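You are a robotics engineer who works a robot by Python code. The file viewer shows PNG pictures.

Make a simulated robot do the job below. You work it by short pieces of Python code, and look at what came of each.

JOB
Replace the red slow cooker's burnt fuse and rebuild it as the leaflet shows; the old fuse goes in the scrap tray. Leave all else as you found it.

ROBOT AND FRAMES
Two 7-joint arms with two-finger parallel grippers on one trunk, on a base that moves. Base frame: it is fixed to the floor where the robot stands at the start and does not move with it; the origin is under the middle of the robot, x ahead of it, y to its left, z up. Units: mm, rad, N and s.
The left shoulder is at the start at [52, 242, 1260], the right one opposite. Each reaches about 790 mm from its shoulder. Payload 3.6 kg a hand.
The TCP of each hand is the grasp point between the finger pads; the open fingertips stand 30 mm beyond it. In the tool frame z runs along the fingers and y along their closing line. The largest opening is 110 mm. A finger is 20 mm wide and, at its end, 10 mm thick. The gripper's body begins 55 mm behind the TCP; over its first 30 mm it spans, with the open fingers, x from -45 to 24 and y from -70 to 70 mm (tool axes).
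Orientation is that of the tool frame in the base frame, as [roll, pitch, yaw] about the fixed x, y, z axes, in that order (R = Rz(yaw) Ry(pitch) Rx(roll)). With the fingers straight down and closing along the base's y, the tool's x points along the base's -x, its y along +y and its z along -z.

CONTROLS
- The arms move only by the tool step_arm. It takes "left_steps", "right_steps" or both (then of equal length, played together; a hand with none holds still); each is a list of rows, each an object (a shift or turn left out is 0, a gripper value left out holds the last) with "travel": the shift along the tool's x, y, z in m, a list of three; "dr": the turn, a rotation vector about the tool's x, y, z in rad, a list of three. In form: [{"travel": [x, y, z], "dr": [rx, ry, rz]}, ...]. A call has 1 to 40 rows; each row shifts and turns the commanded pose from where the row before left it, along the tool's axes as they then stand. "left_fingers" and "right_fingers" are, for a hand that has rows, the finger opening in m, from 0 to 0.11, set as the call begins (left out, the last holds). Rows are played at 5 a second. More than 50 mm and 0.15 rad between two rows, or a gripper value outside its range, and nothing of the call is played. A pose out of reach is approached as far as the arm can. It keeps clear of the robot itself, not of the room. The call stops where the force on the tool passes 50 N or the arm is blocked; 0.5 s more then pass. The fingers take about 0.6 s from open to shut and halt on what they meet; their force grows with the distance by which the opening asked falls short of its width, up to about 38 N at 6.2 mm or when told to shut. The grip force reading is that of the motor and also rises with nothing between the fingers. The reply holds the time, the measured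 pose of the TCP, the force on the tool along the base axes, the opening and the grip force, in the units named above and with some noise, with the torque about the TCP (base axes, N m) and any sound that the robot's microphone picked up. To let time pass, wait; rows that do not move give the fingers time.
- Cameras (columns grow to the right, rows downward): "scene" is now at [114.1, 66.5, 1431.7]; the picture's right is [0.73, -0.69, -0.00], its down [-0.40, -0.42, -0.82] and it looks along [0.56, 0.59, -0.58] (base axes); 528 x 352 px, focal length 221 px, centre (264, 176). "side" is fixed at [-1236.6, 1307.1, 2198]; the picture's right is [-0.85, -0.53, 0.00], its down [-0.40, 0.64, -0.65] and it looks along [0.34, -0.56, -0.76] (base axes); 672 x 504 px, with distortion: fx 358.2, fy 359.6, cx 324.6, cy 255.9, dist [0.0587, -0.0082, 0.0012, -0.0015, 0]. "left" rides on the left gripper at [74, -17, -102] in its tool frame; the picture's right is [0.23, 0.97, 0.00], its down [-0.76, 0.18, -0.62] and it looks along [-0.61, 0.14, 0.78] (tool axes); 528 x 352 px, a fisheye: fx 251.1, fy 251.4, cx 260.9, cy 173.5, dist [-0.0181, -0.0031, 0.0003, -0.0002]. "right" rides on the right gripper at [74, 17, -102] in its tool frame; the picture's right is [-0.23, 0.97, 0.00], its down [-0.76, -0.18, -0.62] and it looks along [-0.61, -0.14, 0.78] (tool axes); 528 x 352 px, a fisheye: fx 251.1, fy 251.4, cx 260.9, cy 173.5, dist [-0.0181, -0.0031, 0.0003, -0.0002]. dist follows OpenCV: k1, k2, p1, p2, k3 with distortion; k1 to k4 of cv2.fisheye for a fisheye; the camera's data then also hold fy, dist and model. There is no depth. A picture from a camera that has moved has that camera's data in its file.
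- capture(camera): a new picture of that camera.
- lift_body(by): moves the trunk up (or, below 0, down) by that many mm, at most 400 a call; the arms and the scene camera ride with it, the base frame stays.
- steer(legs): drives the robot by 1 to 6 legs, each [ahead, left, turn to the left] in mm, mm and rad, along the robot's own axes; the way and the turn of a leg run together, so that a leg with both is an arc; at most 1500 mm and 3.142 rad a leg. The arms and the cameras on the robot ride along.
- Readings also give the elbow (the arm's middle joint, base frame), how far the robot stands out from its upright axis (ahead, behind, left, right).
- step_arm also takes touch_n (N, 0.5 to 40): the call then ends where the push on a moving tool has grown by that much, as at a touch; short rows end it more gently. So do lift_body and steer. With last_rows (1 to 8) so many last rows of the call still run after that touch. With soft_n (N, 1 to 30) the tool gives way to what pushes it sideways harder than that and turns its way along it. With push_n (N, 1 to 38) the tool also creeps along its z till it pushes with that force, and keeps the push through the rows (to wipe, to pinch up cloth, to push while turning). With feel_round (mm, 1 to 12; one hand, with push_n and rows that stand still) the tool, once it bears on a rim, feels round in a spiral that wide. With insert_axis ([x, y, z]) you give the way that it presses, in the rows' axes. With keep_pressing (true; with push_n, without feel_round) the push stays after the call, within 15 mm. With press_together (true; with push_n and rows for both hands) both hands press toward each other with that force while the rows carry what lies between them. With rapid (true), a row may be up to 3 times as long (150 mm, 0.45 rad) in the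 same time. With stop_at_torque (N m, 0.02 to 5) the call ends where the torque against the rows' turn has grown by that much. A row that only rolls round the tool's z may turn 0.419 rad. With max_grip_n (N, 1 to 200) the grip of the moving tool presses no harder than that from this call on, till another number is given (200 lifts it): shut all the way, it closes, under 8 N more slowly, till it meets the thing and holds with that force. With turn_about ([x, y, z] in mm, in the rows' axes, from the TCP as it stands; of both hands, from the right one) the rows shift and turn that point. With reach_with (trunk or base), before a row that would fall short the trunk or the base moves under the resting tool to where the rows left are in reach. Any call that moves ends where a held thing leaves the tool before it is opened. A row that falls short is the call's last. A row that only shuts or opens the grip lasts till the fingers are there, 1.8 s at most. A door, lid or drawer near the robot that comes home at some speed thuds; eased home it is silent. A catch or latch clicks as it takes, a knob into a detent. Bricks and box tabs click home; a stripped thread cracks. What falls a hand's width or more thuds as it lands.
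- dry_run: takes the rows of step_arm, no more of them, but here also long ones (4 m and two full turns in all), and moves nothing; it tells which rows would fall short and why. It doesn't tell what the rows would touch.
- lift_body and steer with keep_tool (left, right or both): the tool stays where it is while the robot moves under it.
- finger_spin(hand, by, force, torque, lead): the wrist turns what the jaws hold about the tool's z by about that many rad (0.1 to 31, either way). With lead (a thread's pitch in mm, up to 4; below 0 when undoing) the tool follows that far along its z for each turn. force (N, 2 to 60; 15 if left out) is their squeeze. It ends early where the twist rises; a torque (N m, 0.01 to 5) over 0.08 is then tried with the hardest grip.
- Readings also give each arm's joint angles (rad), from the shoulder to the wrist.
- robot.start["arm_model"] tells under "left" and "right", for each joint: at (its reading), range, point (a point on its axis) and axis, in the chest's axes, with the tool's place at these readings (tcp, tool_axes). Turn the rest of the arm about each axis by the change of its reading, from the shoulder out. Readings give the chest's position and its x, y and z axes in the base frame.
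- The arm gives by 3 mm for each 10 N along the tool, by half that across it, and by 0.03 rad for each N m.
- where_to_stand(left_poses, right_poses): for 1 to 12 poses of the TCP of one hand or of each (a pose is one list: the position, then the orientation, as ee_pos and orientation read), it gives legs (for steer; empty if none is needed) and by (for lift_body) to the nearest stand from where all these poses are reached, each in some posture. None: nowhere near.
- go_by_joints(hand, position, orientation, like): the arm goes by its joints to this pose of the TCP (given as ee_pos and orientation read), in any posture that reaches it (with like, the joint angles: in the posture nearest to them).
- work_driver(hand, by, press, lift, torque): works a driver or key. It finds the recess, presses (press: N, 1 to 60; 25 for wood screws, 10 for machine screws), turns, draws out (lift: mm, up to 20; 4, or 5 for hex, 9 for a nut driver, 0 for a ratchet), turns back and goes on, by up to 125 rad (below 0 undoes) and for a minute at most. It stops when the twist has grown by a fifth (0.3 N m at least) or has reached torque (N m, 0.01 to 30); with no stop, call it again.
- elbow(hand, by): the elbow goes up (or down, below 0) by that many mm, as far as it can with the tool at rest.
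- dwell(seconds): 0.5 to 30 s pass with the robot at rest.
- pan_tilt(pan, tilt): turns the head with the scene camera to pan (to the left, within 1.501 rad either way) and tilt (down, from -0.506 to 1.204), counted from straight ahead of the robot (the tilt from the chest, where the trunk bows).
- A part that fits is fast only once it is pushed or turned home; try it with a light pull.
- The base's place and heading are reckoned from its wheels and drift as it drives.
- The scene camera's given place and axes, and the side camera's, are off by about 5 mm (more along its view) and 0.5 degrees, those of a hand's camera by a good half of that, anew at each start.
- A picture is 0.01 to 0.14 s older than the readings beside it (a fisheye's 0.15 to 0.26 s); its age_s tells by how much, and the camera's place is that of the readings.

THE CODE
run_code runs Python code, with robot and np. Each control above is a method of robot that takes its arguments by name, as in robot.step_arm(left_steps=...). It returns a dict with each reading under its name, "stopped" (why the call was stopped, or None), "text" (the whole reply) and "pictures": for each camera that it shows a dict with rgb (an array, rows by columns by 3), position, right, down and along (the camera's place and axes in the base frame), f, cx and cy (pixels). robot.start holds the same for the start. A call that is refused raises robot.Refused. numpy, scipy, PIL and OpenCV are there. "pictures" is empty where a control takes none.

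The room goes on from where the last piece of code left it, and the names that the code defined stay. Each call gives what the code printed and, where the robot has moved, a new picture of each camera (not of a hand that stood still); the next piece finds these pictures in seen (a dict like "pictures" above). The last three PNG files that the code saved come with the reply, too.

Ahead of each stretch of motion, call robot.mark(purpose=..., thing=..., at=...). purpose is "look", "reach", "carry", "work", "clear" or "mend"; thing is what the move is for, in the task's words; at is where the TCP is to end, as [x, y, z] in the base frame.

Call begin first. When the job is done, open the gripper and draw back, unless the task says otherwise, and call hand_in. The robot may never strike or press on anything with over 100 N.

Request:
begin()

```text
The code runs in /workdir/runs/start0.
clock: 0.0
left_ee_pos: [364.4, 457.2, 1102.8]
left_orientation: [3.141, 0.001, -3.141]
left_contact_force: [0.0, 0.1, -0.6]
left_moment: [0.02, -0.03, -0.03]
left_grip_width: 109.8
left_grip_force: 0.1
left_joint angles: [-0.042, 1.827, 0.052, 1.97, 2.281, -1.676, 0.915]
left_elbow: [89.5, 541.0, 1332.4]
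right_ee_pos: [410.0, 39.6, 1129.6]
right_orientation: [3.141, -0.002, 3.14]
right_contact_force: [-0.1, -0.2, -0.1]
right_moment: [0.0, 0.0, -0.01]
right_grip_width: 109.8
right_grip_force: 0.0
right_joint angles: [1.962, 0.093, -1.728, 1.604, -1.799, 1.728, -2.203]
right_elbow: [352.9, -241.5, 1349.3]
trunk travel left (down, up): [-375.0, 388.0]
robot x, y, heading: [2.7, 1.4, 0.001]
stands out: [469.0, 274.0, 614.0, 306.0]
chest position: [32.6, 0.2, 1262.0]
chest axes: [[0.996, 0.0, -0.0891], [0.0, 1.0, -0.0002], [0.0891, 0.0002, 0.996]]
head pan, tilt: [0.815, 0.614]
at 0 s; pictures: scene, right, left, side
```

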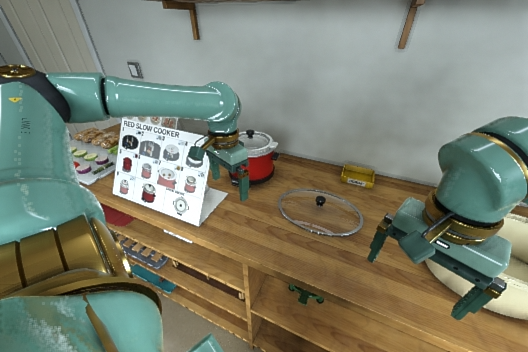

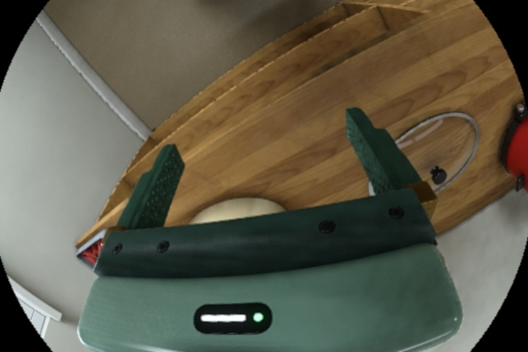

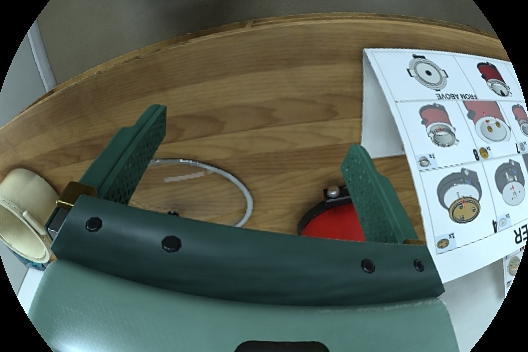

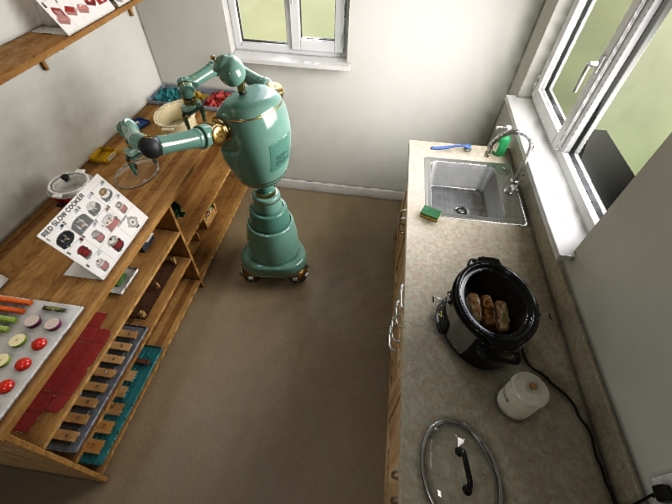

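```python
import cv2, numpy as np, json
from PIL import Image
st=robot.start
print(st.keys())
for k,v in st['pictures'].items():
    print(k,{a:(b if a!='rgb' else b.shape) for a,b in v.items()})
print(st['arm_model'])
def save(p,name,box=None,s=3):
    im=Image.fromarray(np.asarray(p['rgb']).astype(np.uint8))
    if box: im=im.crop(box)
    im=im.resize((int(im.width*s),int(im.height*s)),Image.LANCZOS)
    im.save(name)
P=st['pictures']
save(P['scene'],'a.png',(90,90,400,260),5)
save(P['left'],'b.png',(290,20,528,300),5)
save(P['side'],'c.png',(0,60,260,320),5)
```

```text
dict_keys(['stopped', 'text', 'clock', 'left_ee_pos', 'left_orientation', 'left_contact_force', 'left_moment', 'left_grip_width', 'left_grip_force', 'left_joint angles', 'left_elbow', 'right_ee_pos', 'right_orientation', 'right_contact_force', 'right_moment', 'right_grip_width', 'right_grip_force', 'right_joint angles', 'right_elbow', 'trunk travel left (down, up)', 'robot x, y, heading', 'stands out', 'chest position', 'chest axes', 'head pan, tilt', 'pictures', 'arm_model'])
scene {'position': array([ 114.1,   66.5, 1431.7]), 'right': array([ 7.280e-01, -6.856e-01, -1.000e-04]), 'down': array([-0.3956, -0.4199, -0.8168]), 'along': array([ 0.5599,  0.5947, -0.5769]), 'f': 221.3, 'cx': 264.0, 'cy': 176.0, 'age_s': 0.046, 'rgb': (352, 528, 3)}
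right {'position': array([ 335.6,   56.5, 1231.7]), 'right': array([ 2.294e-01,  9.733e-01, -3.000e-04]), 'down': array([ 0.762 , -0.1793,  0.6223]), 'along': array([ 0.6057, -0.1429, -0.7827]), 'f': 251.1, 'cx': 260.9, 'cy': 173.5, 'fy': 251.4, 'dist': array([-0.0181, -0.0031,  0.0003, -0.0002]), 'model': 'fisheye', 'age_s': 0.215, 'rgb': (352, 528, 3)}
left {'position': array([ 291.2,  439.5, 1203.4]), 'right': array([-0.2311,  0.9729,  0.0027]), 'down': array([0.7606, 0.1789, 0.6241]), 'along': array([ 0.6067,  0.1463, -0.7813]), 'f': 251.1, 'cx': 260.9, 'cy': 173.5, 'fy': 251.4, 'dist': array([-0.0181, -0.0031,  0.0003, -0.0002]), 'model': 'fisheye', 'age_s': 0.158, 'rgb': (352, 528, 3)}
side {'position': array([-1236.6,  1307.1,  2198. ]), 'right': array([-0.8504, -0.5262,  0.    ]), 'down': array([-0.3977,  0.6428, -0.6547]), 'along': array([ 0.3445, -0.5567, -0.7559]), 'f': 358.2, 'cx': 324.6, 'cy': 255.9, 'fy': 359.6, 'dist': array([ 0.0587, -0.0082,  0.0012, -0.0015,  0.    ]), 'model': 'radial', 'age_s': 0.045, 'rgb': (504, 672, 3)}
{'left': {'at': [-0.04189, 1.82771, 0.05306, 1.97048, 2.28149, -1.67482, 0.91525], 'range': [[-1.15192, 2.96706], [-0.40143, 2.56563], [-2.56563, 2.56563], [0.03491, 2.51327], [-2.86234, 2.86234], [-2.86234, 2.86234], [-3.00197, 3.00197]], 'point': [[19.4, 173.4, 0.3], [19.4, 241.4, 0.3], [20.4, 331.9, 24.1], [51.9, 542.8, 79.8], [148.0, 532.8, 78.5], [327.6, 456.6, 60.9], [332.6, 456.7, 6.1]], 'axis': [[0.0, -1.0, -0.0002], [0.9991, 0.0, -0.0415], [-0.0105, -0.9671, -0.2541], [0.0128, 0.254, -0.9671], [-0.9169, 0.3888, 0.0899], [-0.7276, -0.5303, 0.4352], [-0.0908, -0.0014, 0.9959]], 'slides': [False, False, False, False, False, False, False], 'tcp': [344.8, 456.9, -128.3], 'tool_axes': [[-0.9959, -0.0025, -0.0908], [-0.0026, 1.0,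 0.0011], [0.0908, 0.0014, -0.9959]]}, 'right': {'at': [1.96227, 0.09268, -1.72823, 1.60466, -1.79996, 1.7277, -2.20278], 'range': [[-1.15192, 2.96706], [-0.40143, 2.56563], [-2.56563, 2.56563], [0.03491, 2.51327], [-2.86234, 2.86234], [-2.86234, 2.86234], [-3.00197, 3.00197]], 'point': [[19.4, -174.0, 0.2], [19.4, -242.0, 0.2], [105.6, -250.7, 35.8], [310.8, -242.2, 115.6], [348.2, -153.1, 115.3], [370.3, 40.0, 91.3], [375.2, 40.0, 36.5]], 'axis': [[0.0, -1.0, -0.0002], [0.382, 0.0002, -0.9242], [0.9202, -0.0927, 0.3803], [-0.3639, 0.1559, 0.9183], [0.1132, 0.986, -0.1225], [-0.6515, 0.5126, -0.5593], [0.0882, 0.001, -0.9961]], 'slides': [False, False, False, False, False, False, False], 'tcp': [387.1, 40.2, -97.9], 'tool_axes': [[-0.9961, 0.0009, -0.0882], [0.0008, 1.0, 0.001], [0.0882, 0.001, -0.9961]]}}
at 0 s; pictures: a.png, b.png, c.png
```

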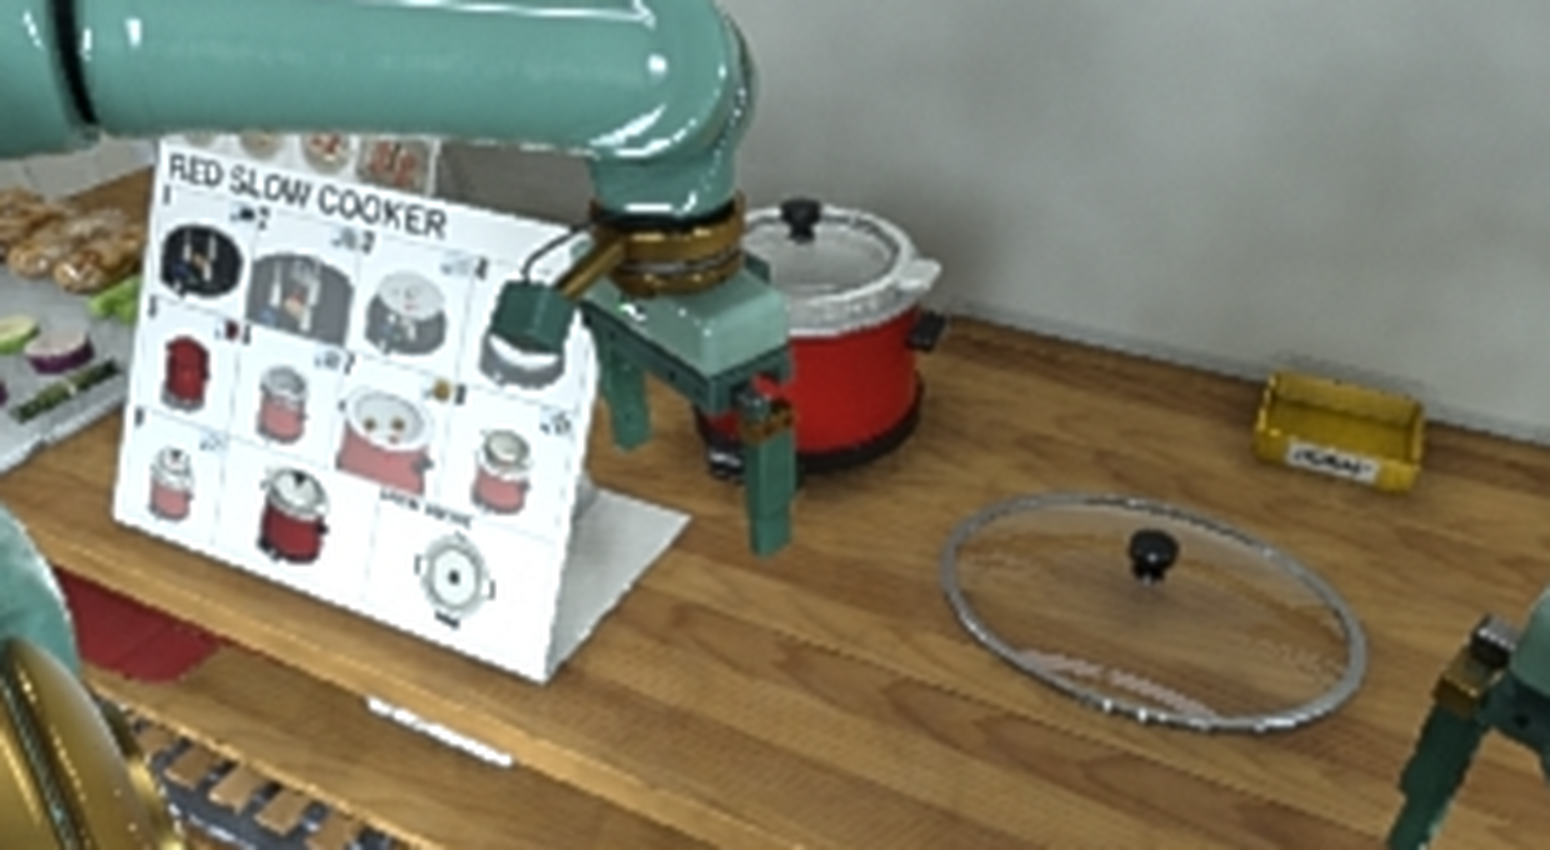

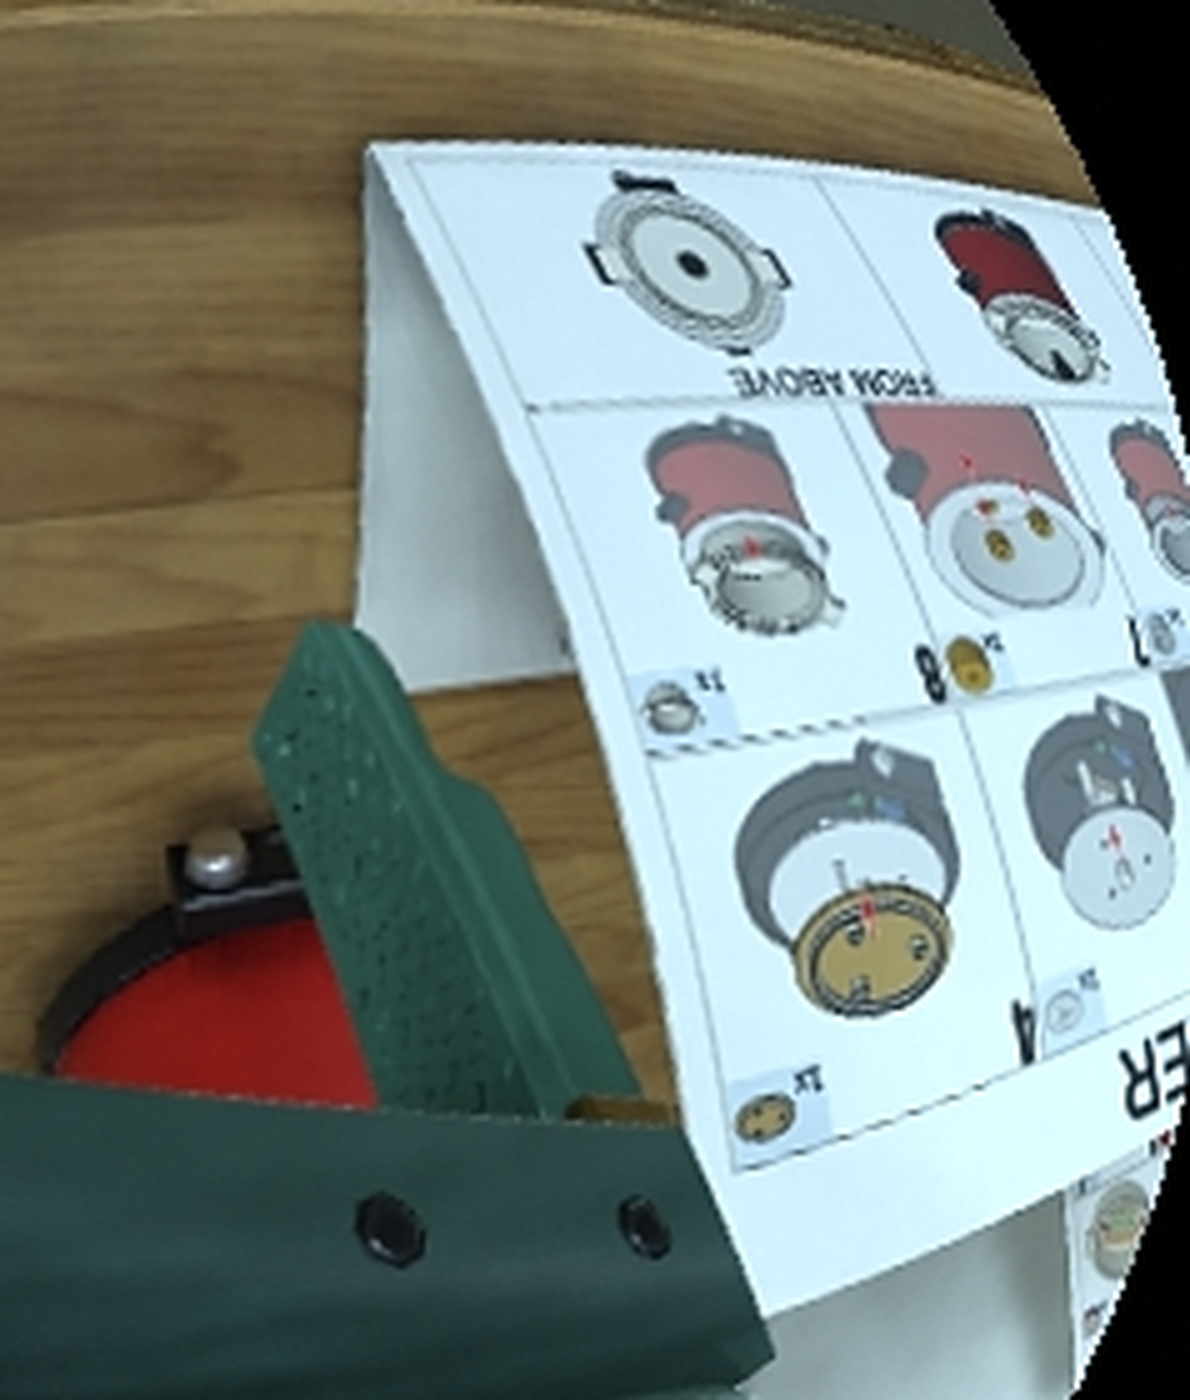

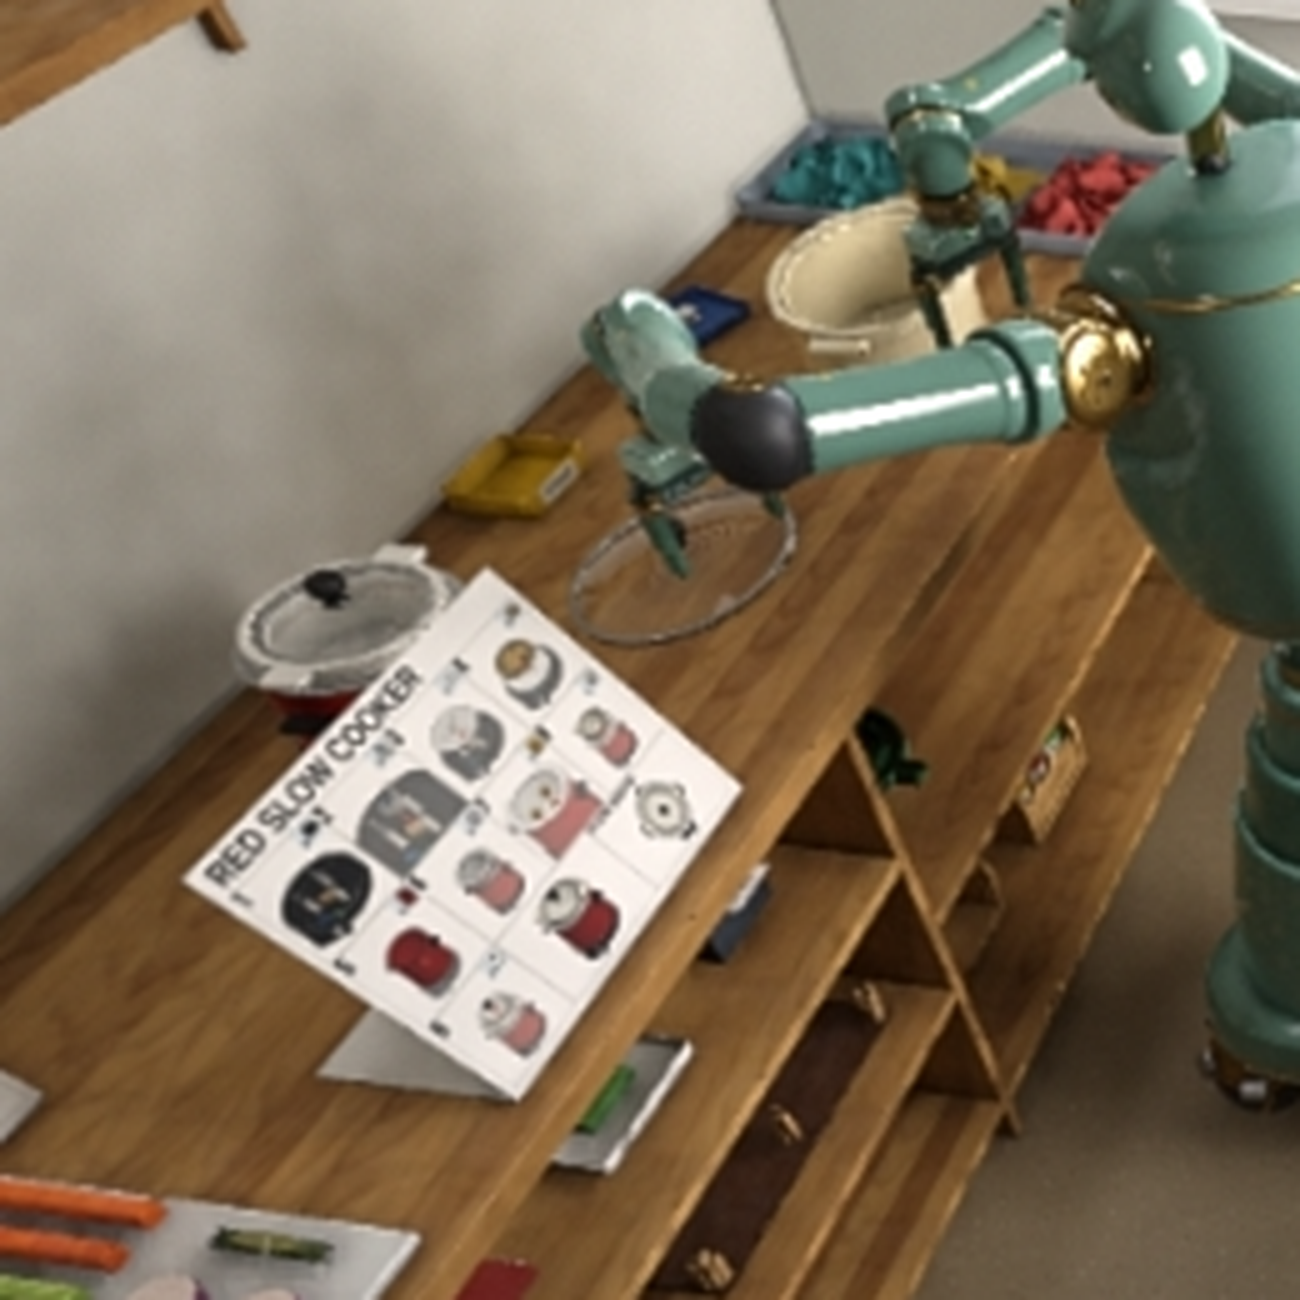

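```python
from scipy.spatial.transform import Rotation as Rot
from scipy.optimize import least_squares
def camR(p): return np.array([p['right'],p['down'],p['along']],float).T
def Kof(p): return np.array([[p['f'],0,p['cx']],[0,p.get('fy',p['f']),p['cy']],[0,0,1.]])
def ray(p,u,v):
    m=p.get('model')
    if m=='fisheye':
        x=(u-p['cx'])/p['f']; y=(v-p['cy'])/p['fy']; td=np.hypot(x,y); k=p['dist']; t=td
        for i in range(20):
            t=td/(1+k[0]*t**2+k[1]*t**4+k[2]*t**6+k[3]*t**8)
        d=np.array([np.sin(t)*x/max(td,1e-9),np.sin(t)*y/max(td,1e-9),np.cos(t)])
    elif m=='radial':
        q=cv2.undistortPoints(np.array([[[u,v]]],float),Kof(p),np.array(p['dist'],float))[0,0]; d=np.array([q[0],q[1],1])
    else:
        d=np.array([(u-p['cx'])/p['f'],(v-p['cy'])/p['f'],1])
    d=camR(p)@d
    return np.array(p['position'],float),d/np.linalg.norm(d)
def proj(p,X):
    X=np.atleast_2d(np.array(X,float)); c=(X-np.array(p['position']))@np.linalg.inv(camR(p)).T
    m=p.get('model')
    if m=='fisheye':
        r=np.hypot(c[:,0],c[:,1]); t=np.arctan2(r,c[:,2]); k=p['dist']
        td=t*(1+k[0]*t**2+k[1]*t**4+k[2]*t**6+k[3]*t**8)
        return np.c_[p['cx']+p['f']*td*c[:,0]/np.maximum(r,1e-9),p['cy']+p['fy']*td*c[:,1]/np.maximum(r,1e-9)]
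    x=c[:,0]/c[:,2]; y=c[:,1]/c[:,2]
    if m=='radial':
        k1,k2,p1,p2,k3=p['dist']; r2=x*x+y*y; g=1+k1*r2+k2*r2**2+k3*r2**3
        x,y=x*g+2*p1*x*y+p2*(r2+2*x*x), y*g+p1*(r2+2*y*y)+2*p2*x*y
    return np.c_[p['cx']+p['f']*x,p['cy']+p.get('fy',p['f'])*y]
def onz(p,u,v,z):
    o,d=ray(p,u,v); return o+d*(z-o[2])/d[2]
def tri(*obs):
    A=np.zeros((3,3)); b=np.zeros(3); rs=[ray(*o) for o in obs]
    for o,d in rs:
        M=np.eye(3)-np.outer(d,d); A+=M; b+=M@o
    X=np.linalg.solve(A,b)
    return X.round(1),[round(float(np.linalg.norm(np.cross(X-o,d))),1) for o,d in rs]
np.set_printoptions(suppress=True,precision=3,linewidth=160)
S=lambda x,y:(P['scene'],90+x/5-.5,90+y/5-.5)
L=lambda x,y:(P['left'],290+x/5-.5,20+y/5-.5)
D=lambda x,y:(P['side'],x/5-.5,60+y/5-.5)
print('leaf BR',tri(S(545,681),L(371,146),D(742,790)))
print('leaf BL',tri(S(114,518),D(516,1101)))
print('leaf TL',tri(S(162,137),D(184,880)))
print('leaf TR',tri(L(762,1316),D(487,567)))
print('leaf foot',tri(S(690,517),L(355,698)))
print('cooker knob',tri(S(800,213),D(326,582)))
print('big knob',tri(S(1153,548),(P['right'],438,175)))
print('tray fl',tri(S(1259,420),D(543,480)))
print('tray fr',tri(S(1422,450),D(580,440)))
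save(P['right'],'a.png',None,3)
save(P['left'],'b.png',None,3)
save(P['side'],'c.png',(110,70,250,160),10)
```

```text
leaf BR (array([306.7, 591.1, 867.2]), [2.9, 1.6, 4.3])
leaf BL (array([144.1, 978.5, 870.3]), [4.7, 4.7])
leaf TL (array([ 282.7, 1035. , 1130.9]), [2.4, 2.4])
leaf TR (array([ 438.5,  651.6, 1134.2]), [3.0, 3.0])
leaf foot (array([477.7, 662. , 868.9]), [2.6, 2.6])
cooker knob (array([ 643.,  710., 1068.]), [6.4, 6.4])
big knob (array([732.2, 397.9, 849.9]), [0.2, 0.2])
tray fl (array([842.2, 385.8, 933.9]), [5.9, 5.9])
tray fr (array([926., 286., 910.]), [1.4, 1.4])
at 0 s; pictures: a.png, b.png, c.png
```

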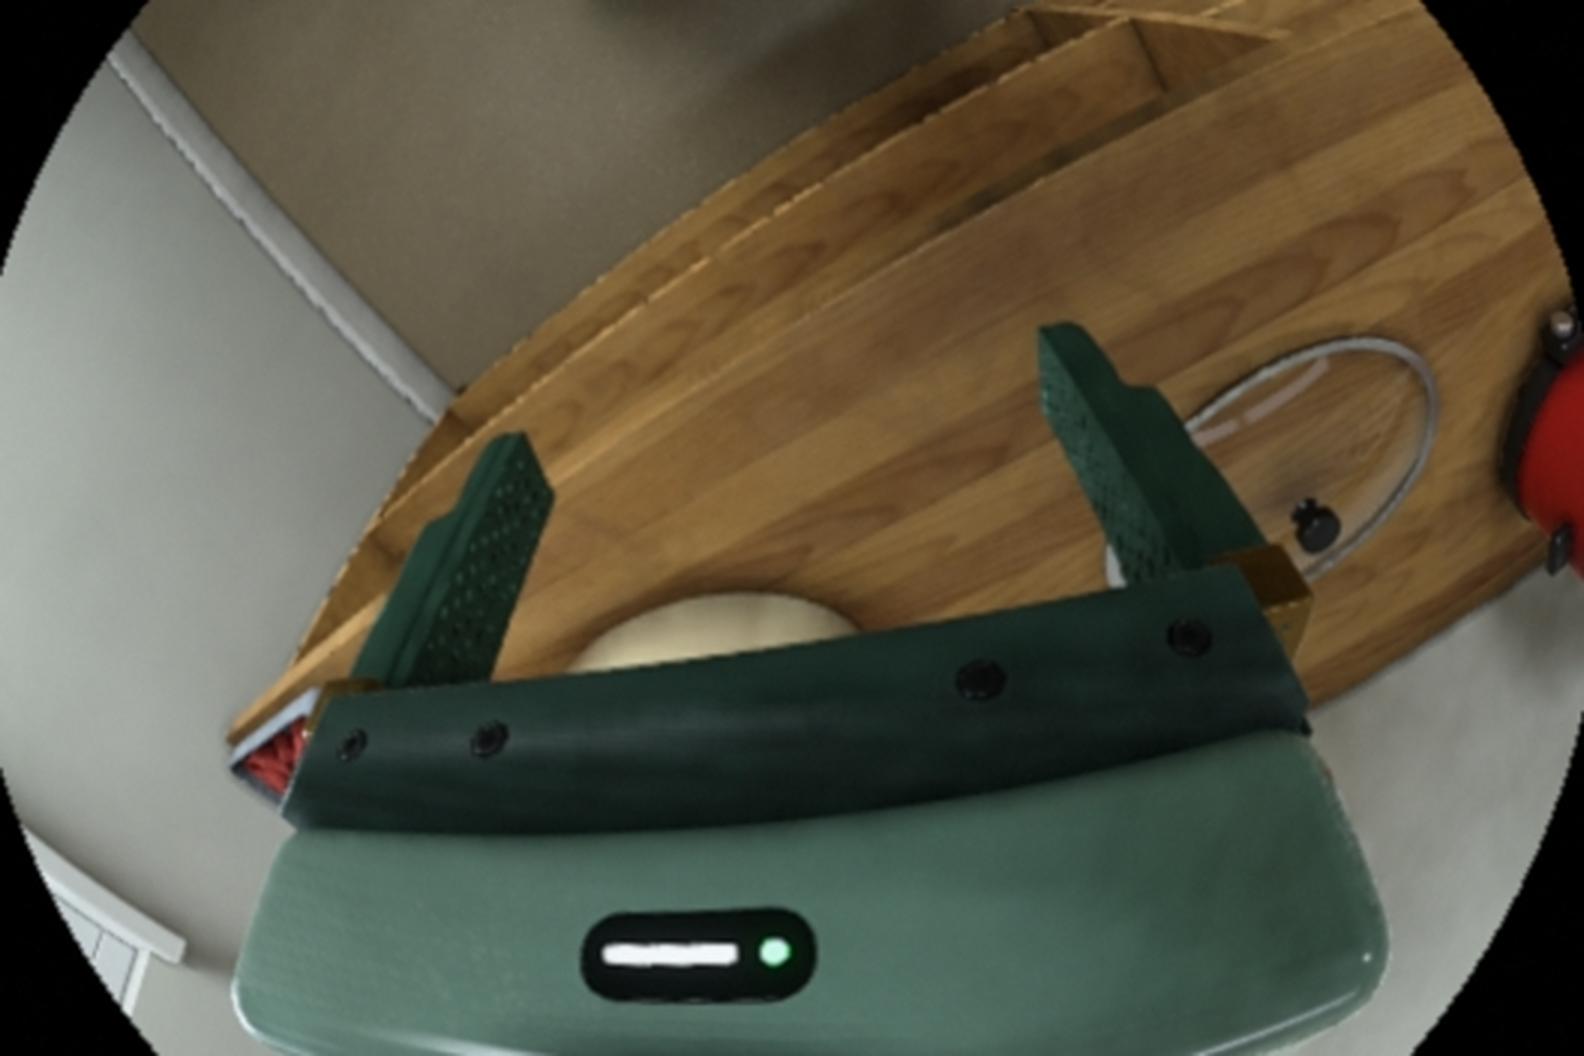

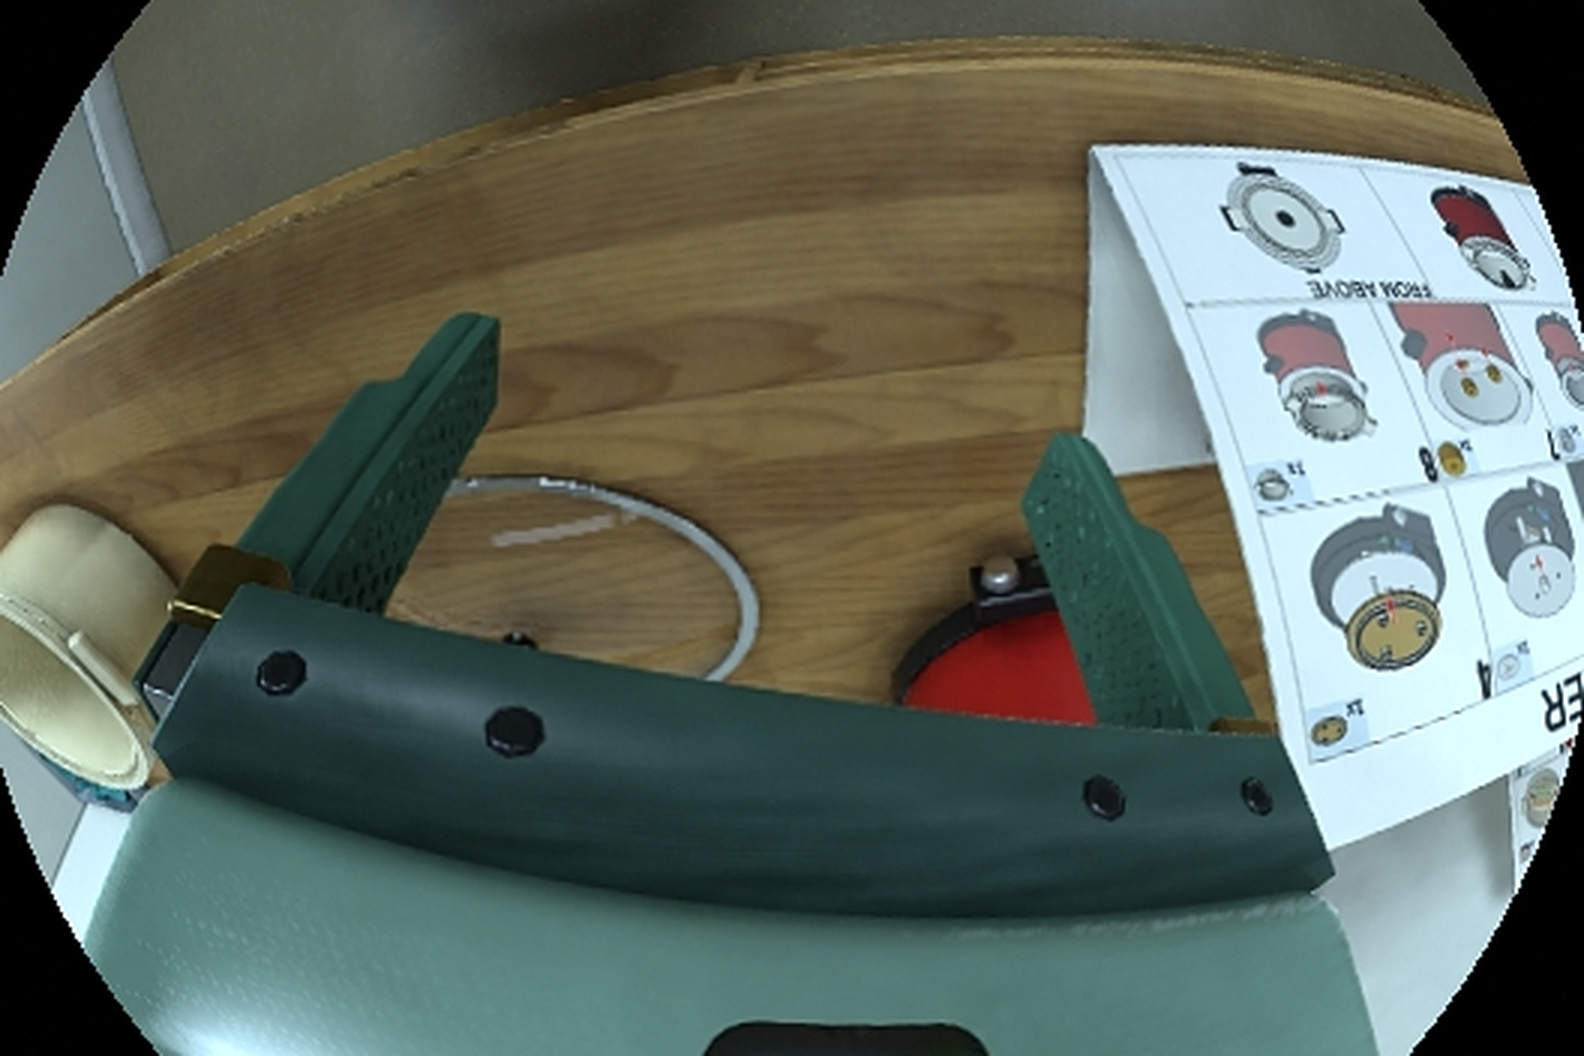

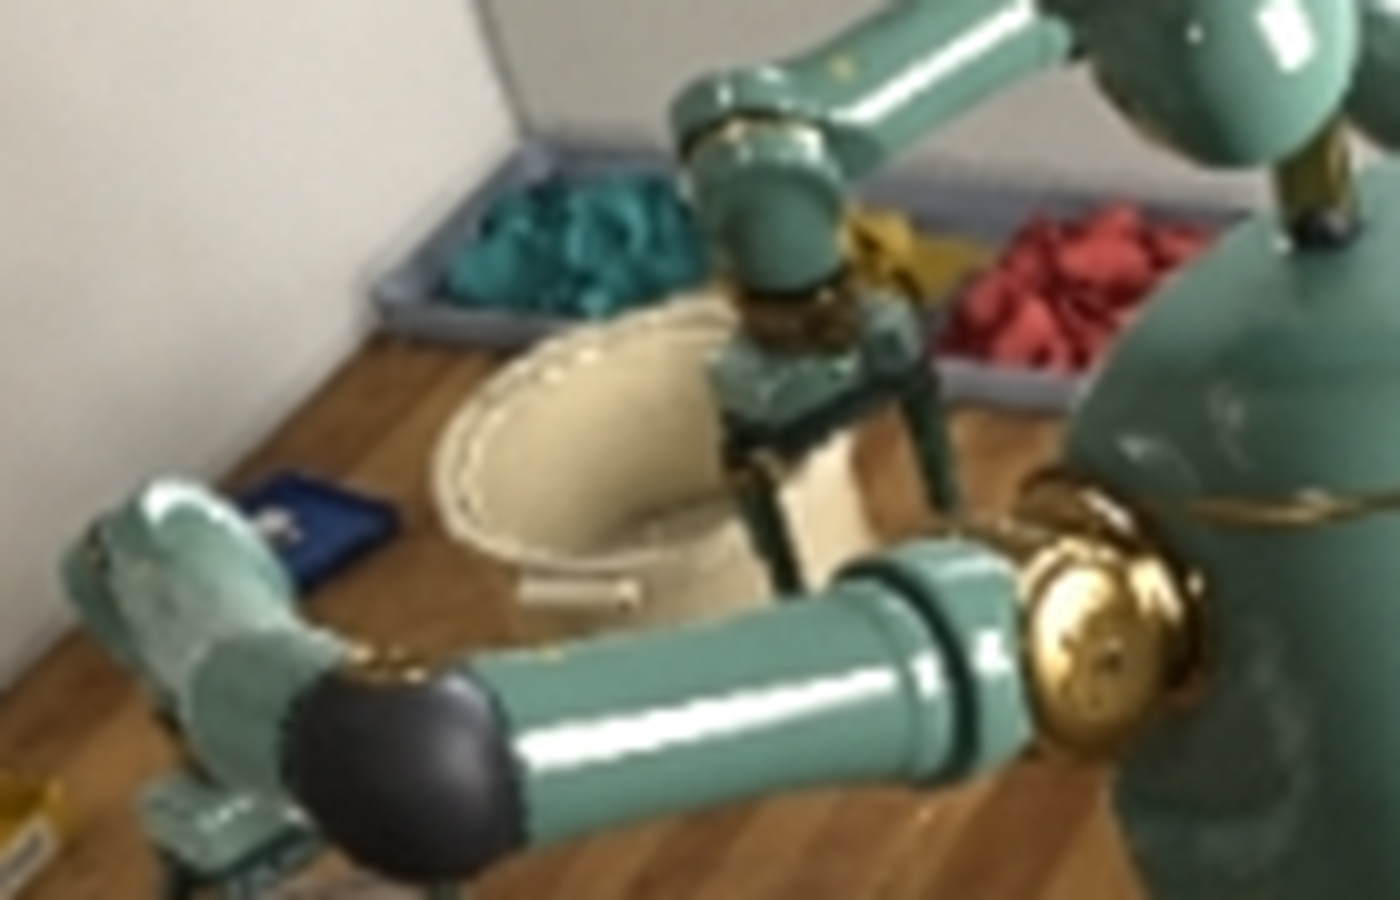

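```python
def ortho(p,z,xr,yr,s=1.0,grid=100,T=None):
    # picture: up=+x, left=+y
    xs=np.arange(xr[1],xr[0],-1/s); ys=np.arange(yr[1],yr[0],-1/s)
    X,Y=np.meshgrid(xs,ys,indexing='ij')
    pts=np.c_[X.ravel(),Y.ravel(),np.full(X.size,z)]
    if T is not None: pts=T(pts)
    uv=proj(p,pts).astype(np.float32)
    back=((pts-p['position'])@np.array(p['along']))<(0 if p.get('model')!='fisheye' else -1e9)
    uv[back]=-10
    im=cv2.remap(np.asarray(p['rgb']).astype(np.uint8),uv[:,0].reshape(X.shape),uv[:,1].reshape(X.shape),cv2.INTER_CUBIC)
    im=np.ascontiguousarray(im)
    if grid:
        ov=im.copy()
        for x in np.arange(np.ceil(xr[0]/grid)*grid,xr[1],grid):
            r=int(round((xr[1]-x)*s)); cv2.line(ov,(0,r),(im.shape[1],r),(0,255,255),1); cv2.putText(im,str(int(x)),(2,r-2),0,.45,(255,255,0),1);cv2.putText(ov,str(int(x)),(2,r-2),0,.45,(255,255,0),1)
        for y in np.arange(np.ceil(yr[0]/grid)*grid,yr[1],grid):
            c=int(round((yr[1]-y)*s)); cv2.line(ov,(c,0),(c,im.shape[0]),(0,255,255),1); cv2.putText(im,str(int(y)),(c+2,12),0,.45,(255,255,0),1);cv2.putText(ov,str(int(y)),(c+2,12),0,.45,(255,255,0),1)
        im=cv2.addWeighted(im,.7,ov,.3,0)
    return im
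def sv(im,n): Image.fromarray(im).save(n)
sv(ortho(P['scene'],868,(-100,1300),(-700,1300),.75),'a.png')
sv(ortho(P['side'],868,(-100,1300),(-700,1300),.75),'b.png')
sv(ortho(P['left'],868,(-100,1300),(-700,1300),.75),'c.png')
```

```text
at 0 s; pictures: a.png, b.png, c.png
```

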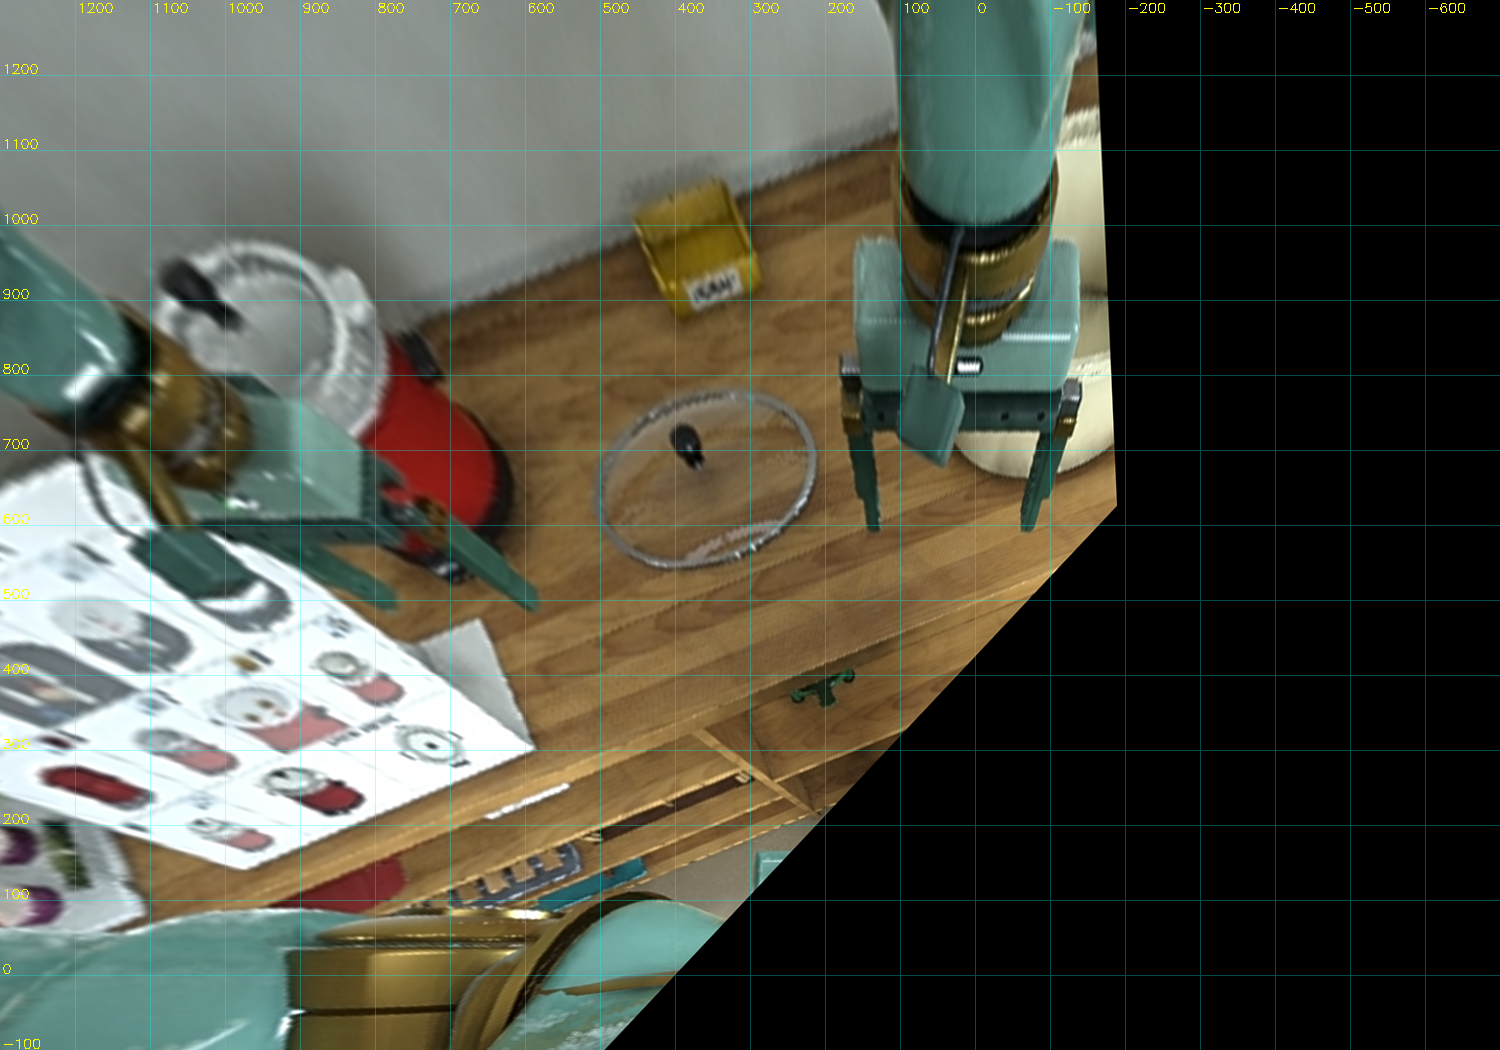

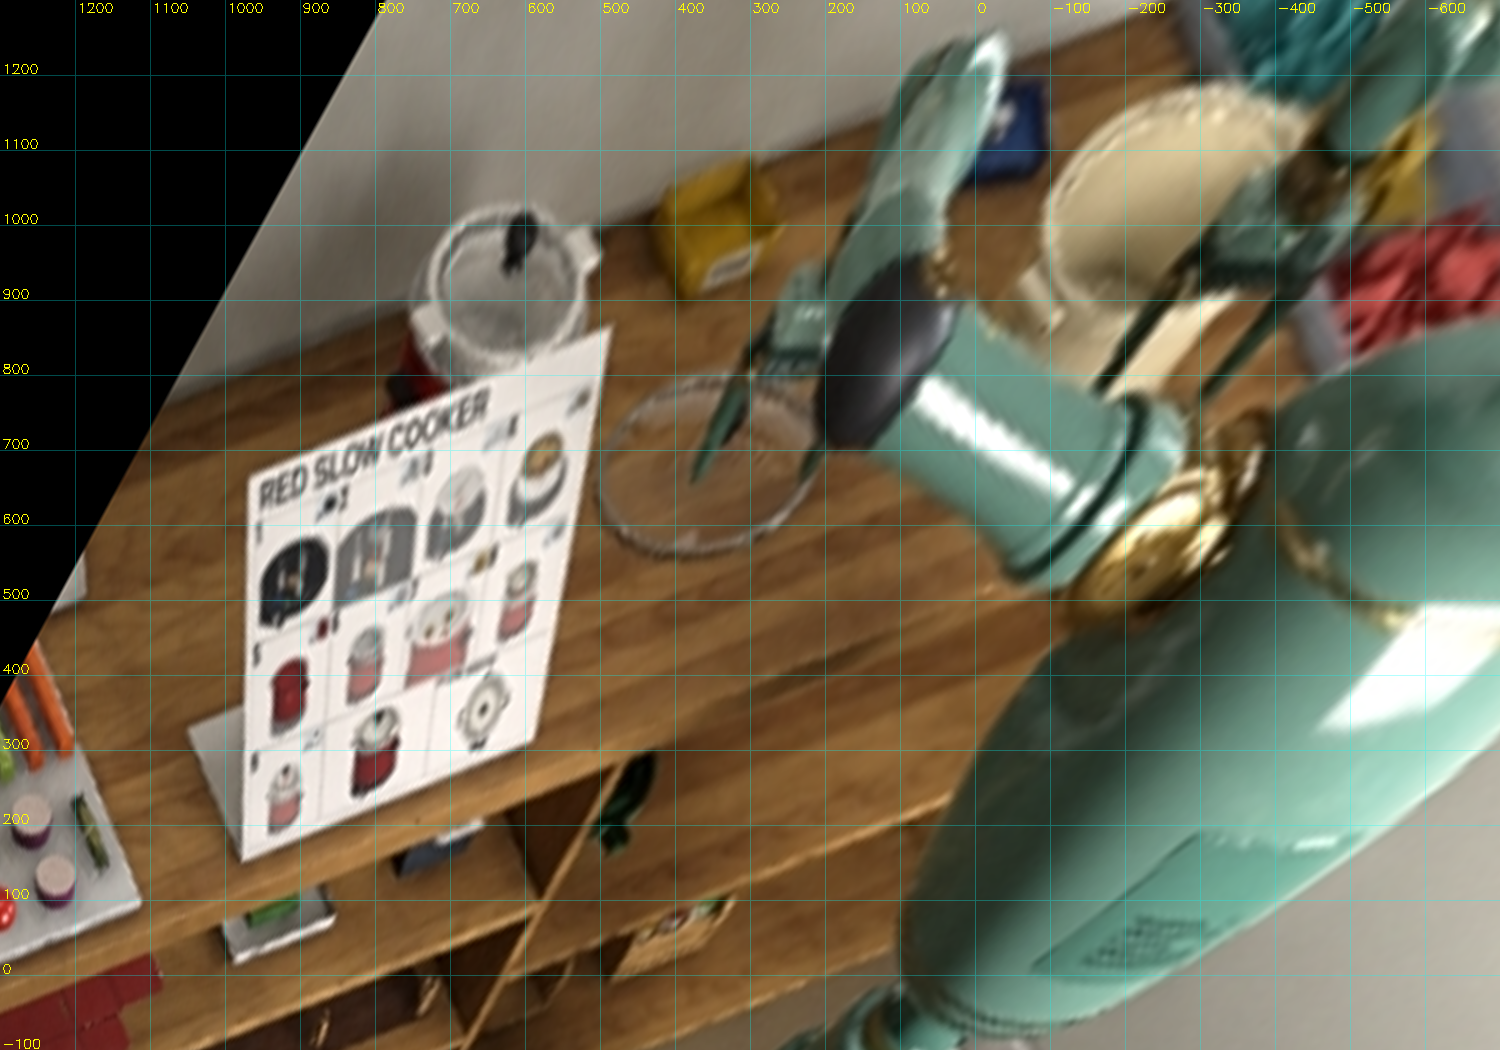

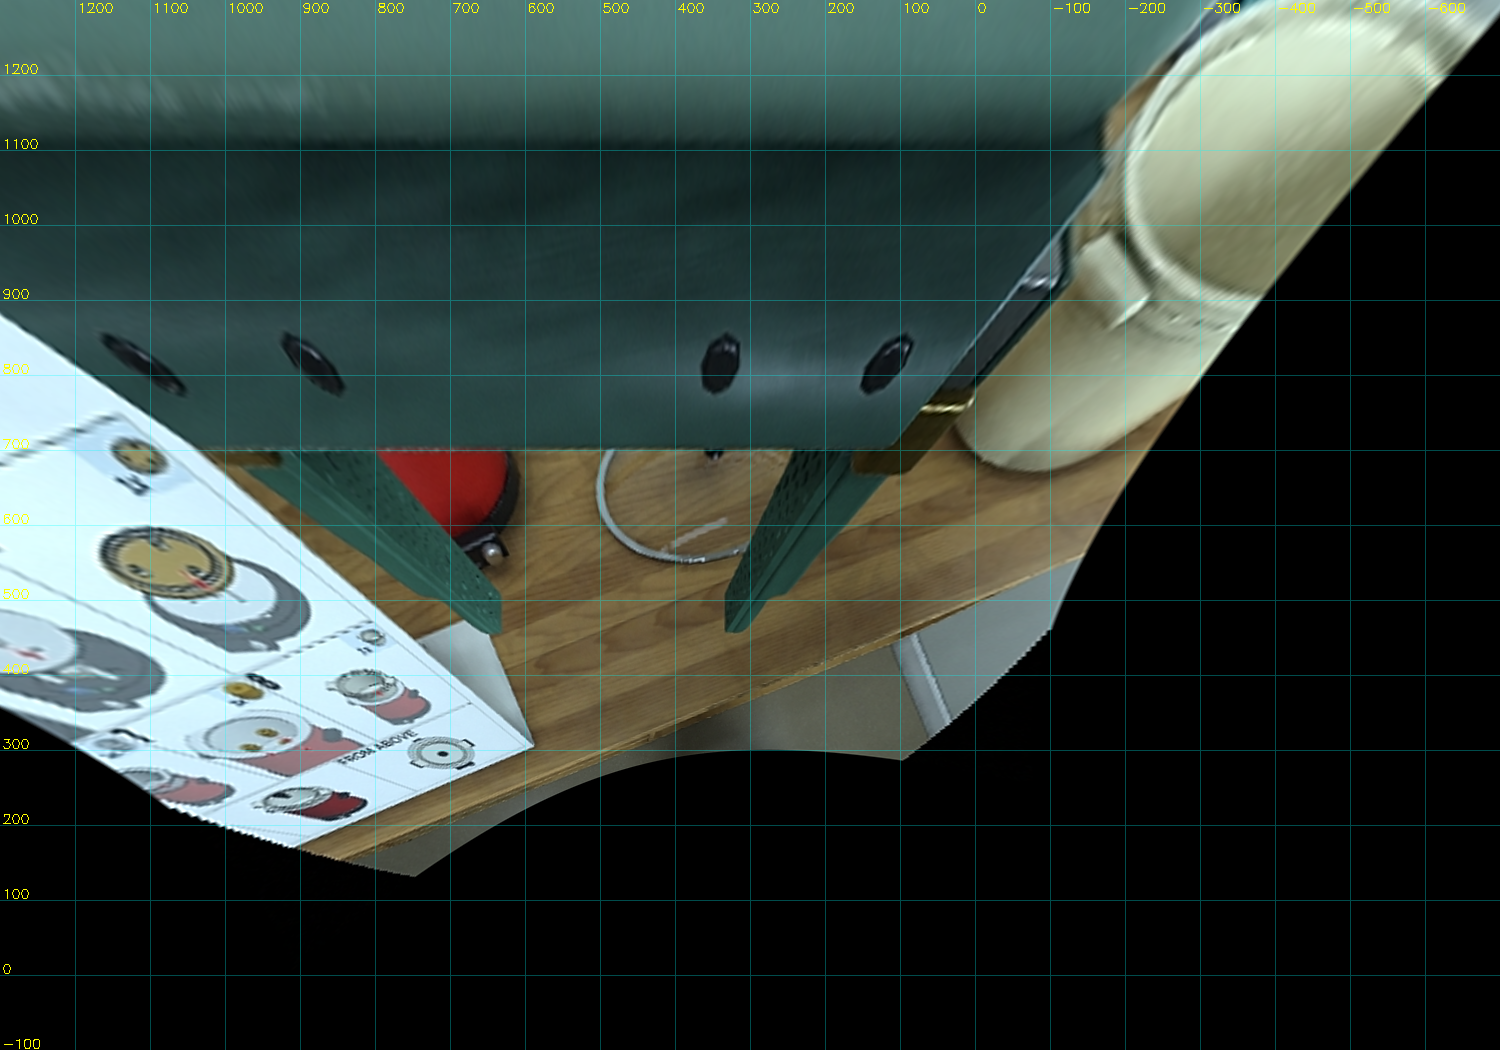

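```python
def cap(cam,n=1):
    ps=[robot.capture(camera=cam)['pictures'][cam] for i in range(n)]
    p=dict(ps[-1]); p['rgb']=np.mean([np.asarray(q['rgb'],float) for q in ps],0).round().astype(np.uint8)
    for k in ('position','right','down','along'): p[k]=np.mean([q[k] for q in ps],0)
    return p
P0={c:cap(c,6) for c in ('scene','left','side','right')}
def rectify(p,O,ex,ey,w,h,s):
    a,b=np.meshgrid(np.arange(0,w,1/s),np.arange(0,h,1/s))
    pts=O+a.reshape(-1,1)*ex+b.reshape(-1,1)*ey
    uv=proj(p,pts).astype(np.float32)
    return cv2.remap(p['rgb'],uv[:,0].reshape(a.shape),uv[:,1].reshape(a.shape),cv2.INTER_CUBIC)
TL=np.array([278,1038,1133.]);TR=np.array([438.5,651.6,1134.2]);BR=np.array([306.7,591.1,867.2])
ex=(TR-TL)/np.linalg.norm(TR-TL); ey=(BR-TR)/np.linalg.norm(BR-TR)
sv(rectify(P0['left'],TL,ex,ey,425,305,3.5),'a.png')
sv(rectify(P0['scene'],TL,ex,ey,425,305,3.),'b.png')
def rpy(R): return Rot.from_matrix(R).as_euler('xyz')
def Rm(o): return Rot.from_euler('xyz',o).as_matrix()
def down(yaw): return Rot.from_euler('z',yaw).as_matrix()@np.diag([-1.,1,-1])
TH=np.radians(22)
for hand in ('left','right'):
    poses=[[645,705,z]+list(rpy(down(TH))) for z in (900,1050,1230)]
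    r=robot.where_to_stand(**{hand+'_poses':poses}); print(hand,r['text'])
r=robot.where_to_stand(left_poses=poses,right_poses=poses); print(r['text'])
```

```text
left legs: [[150.0, 225.0, 0.0], [0.0, 0.0, -0.262]]
by: 0.0
right legs: [[75.0, 375.0, 0.0], [0.0, 0.0, 1.571]]
by: 0.0
legs: None
by: None
at 0 s; pictures: scene, side, a.png, b.png
```

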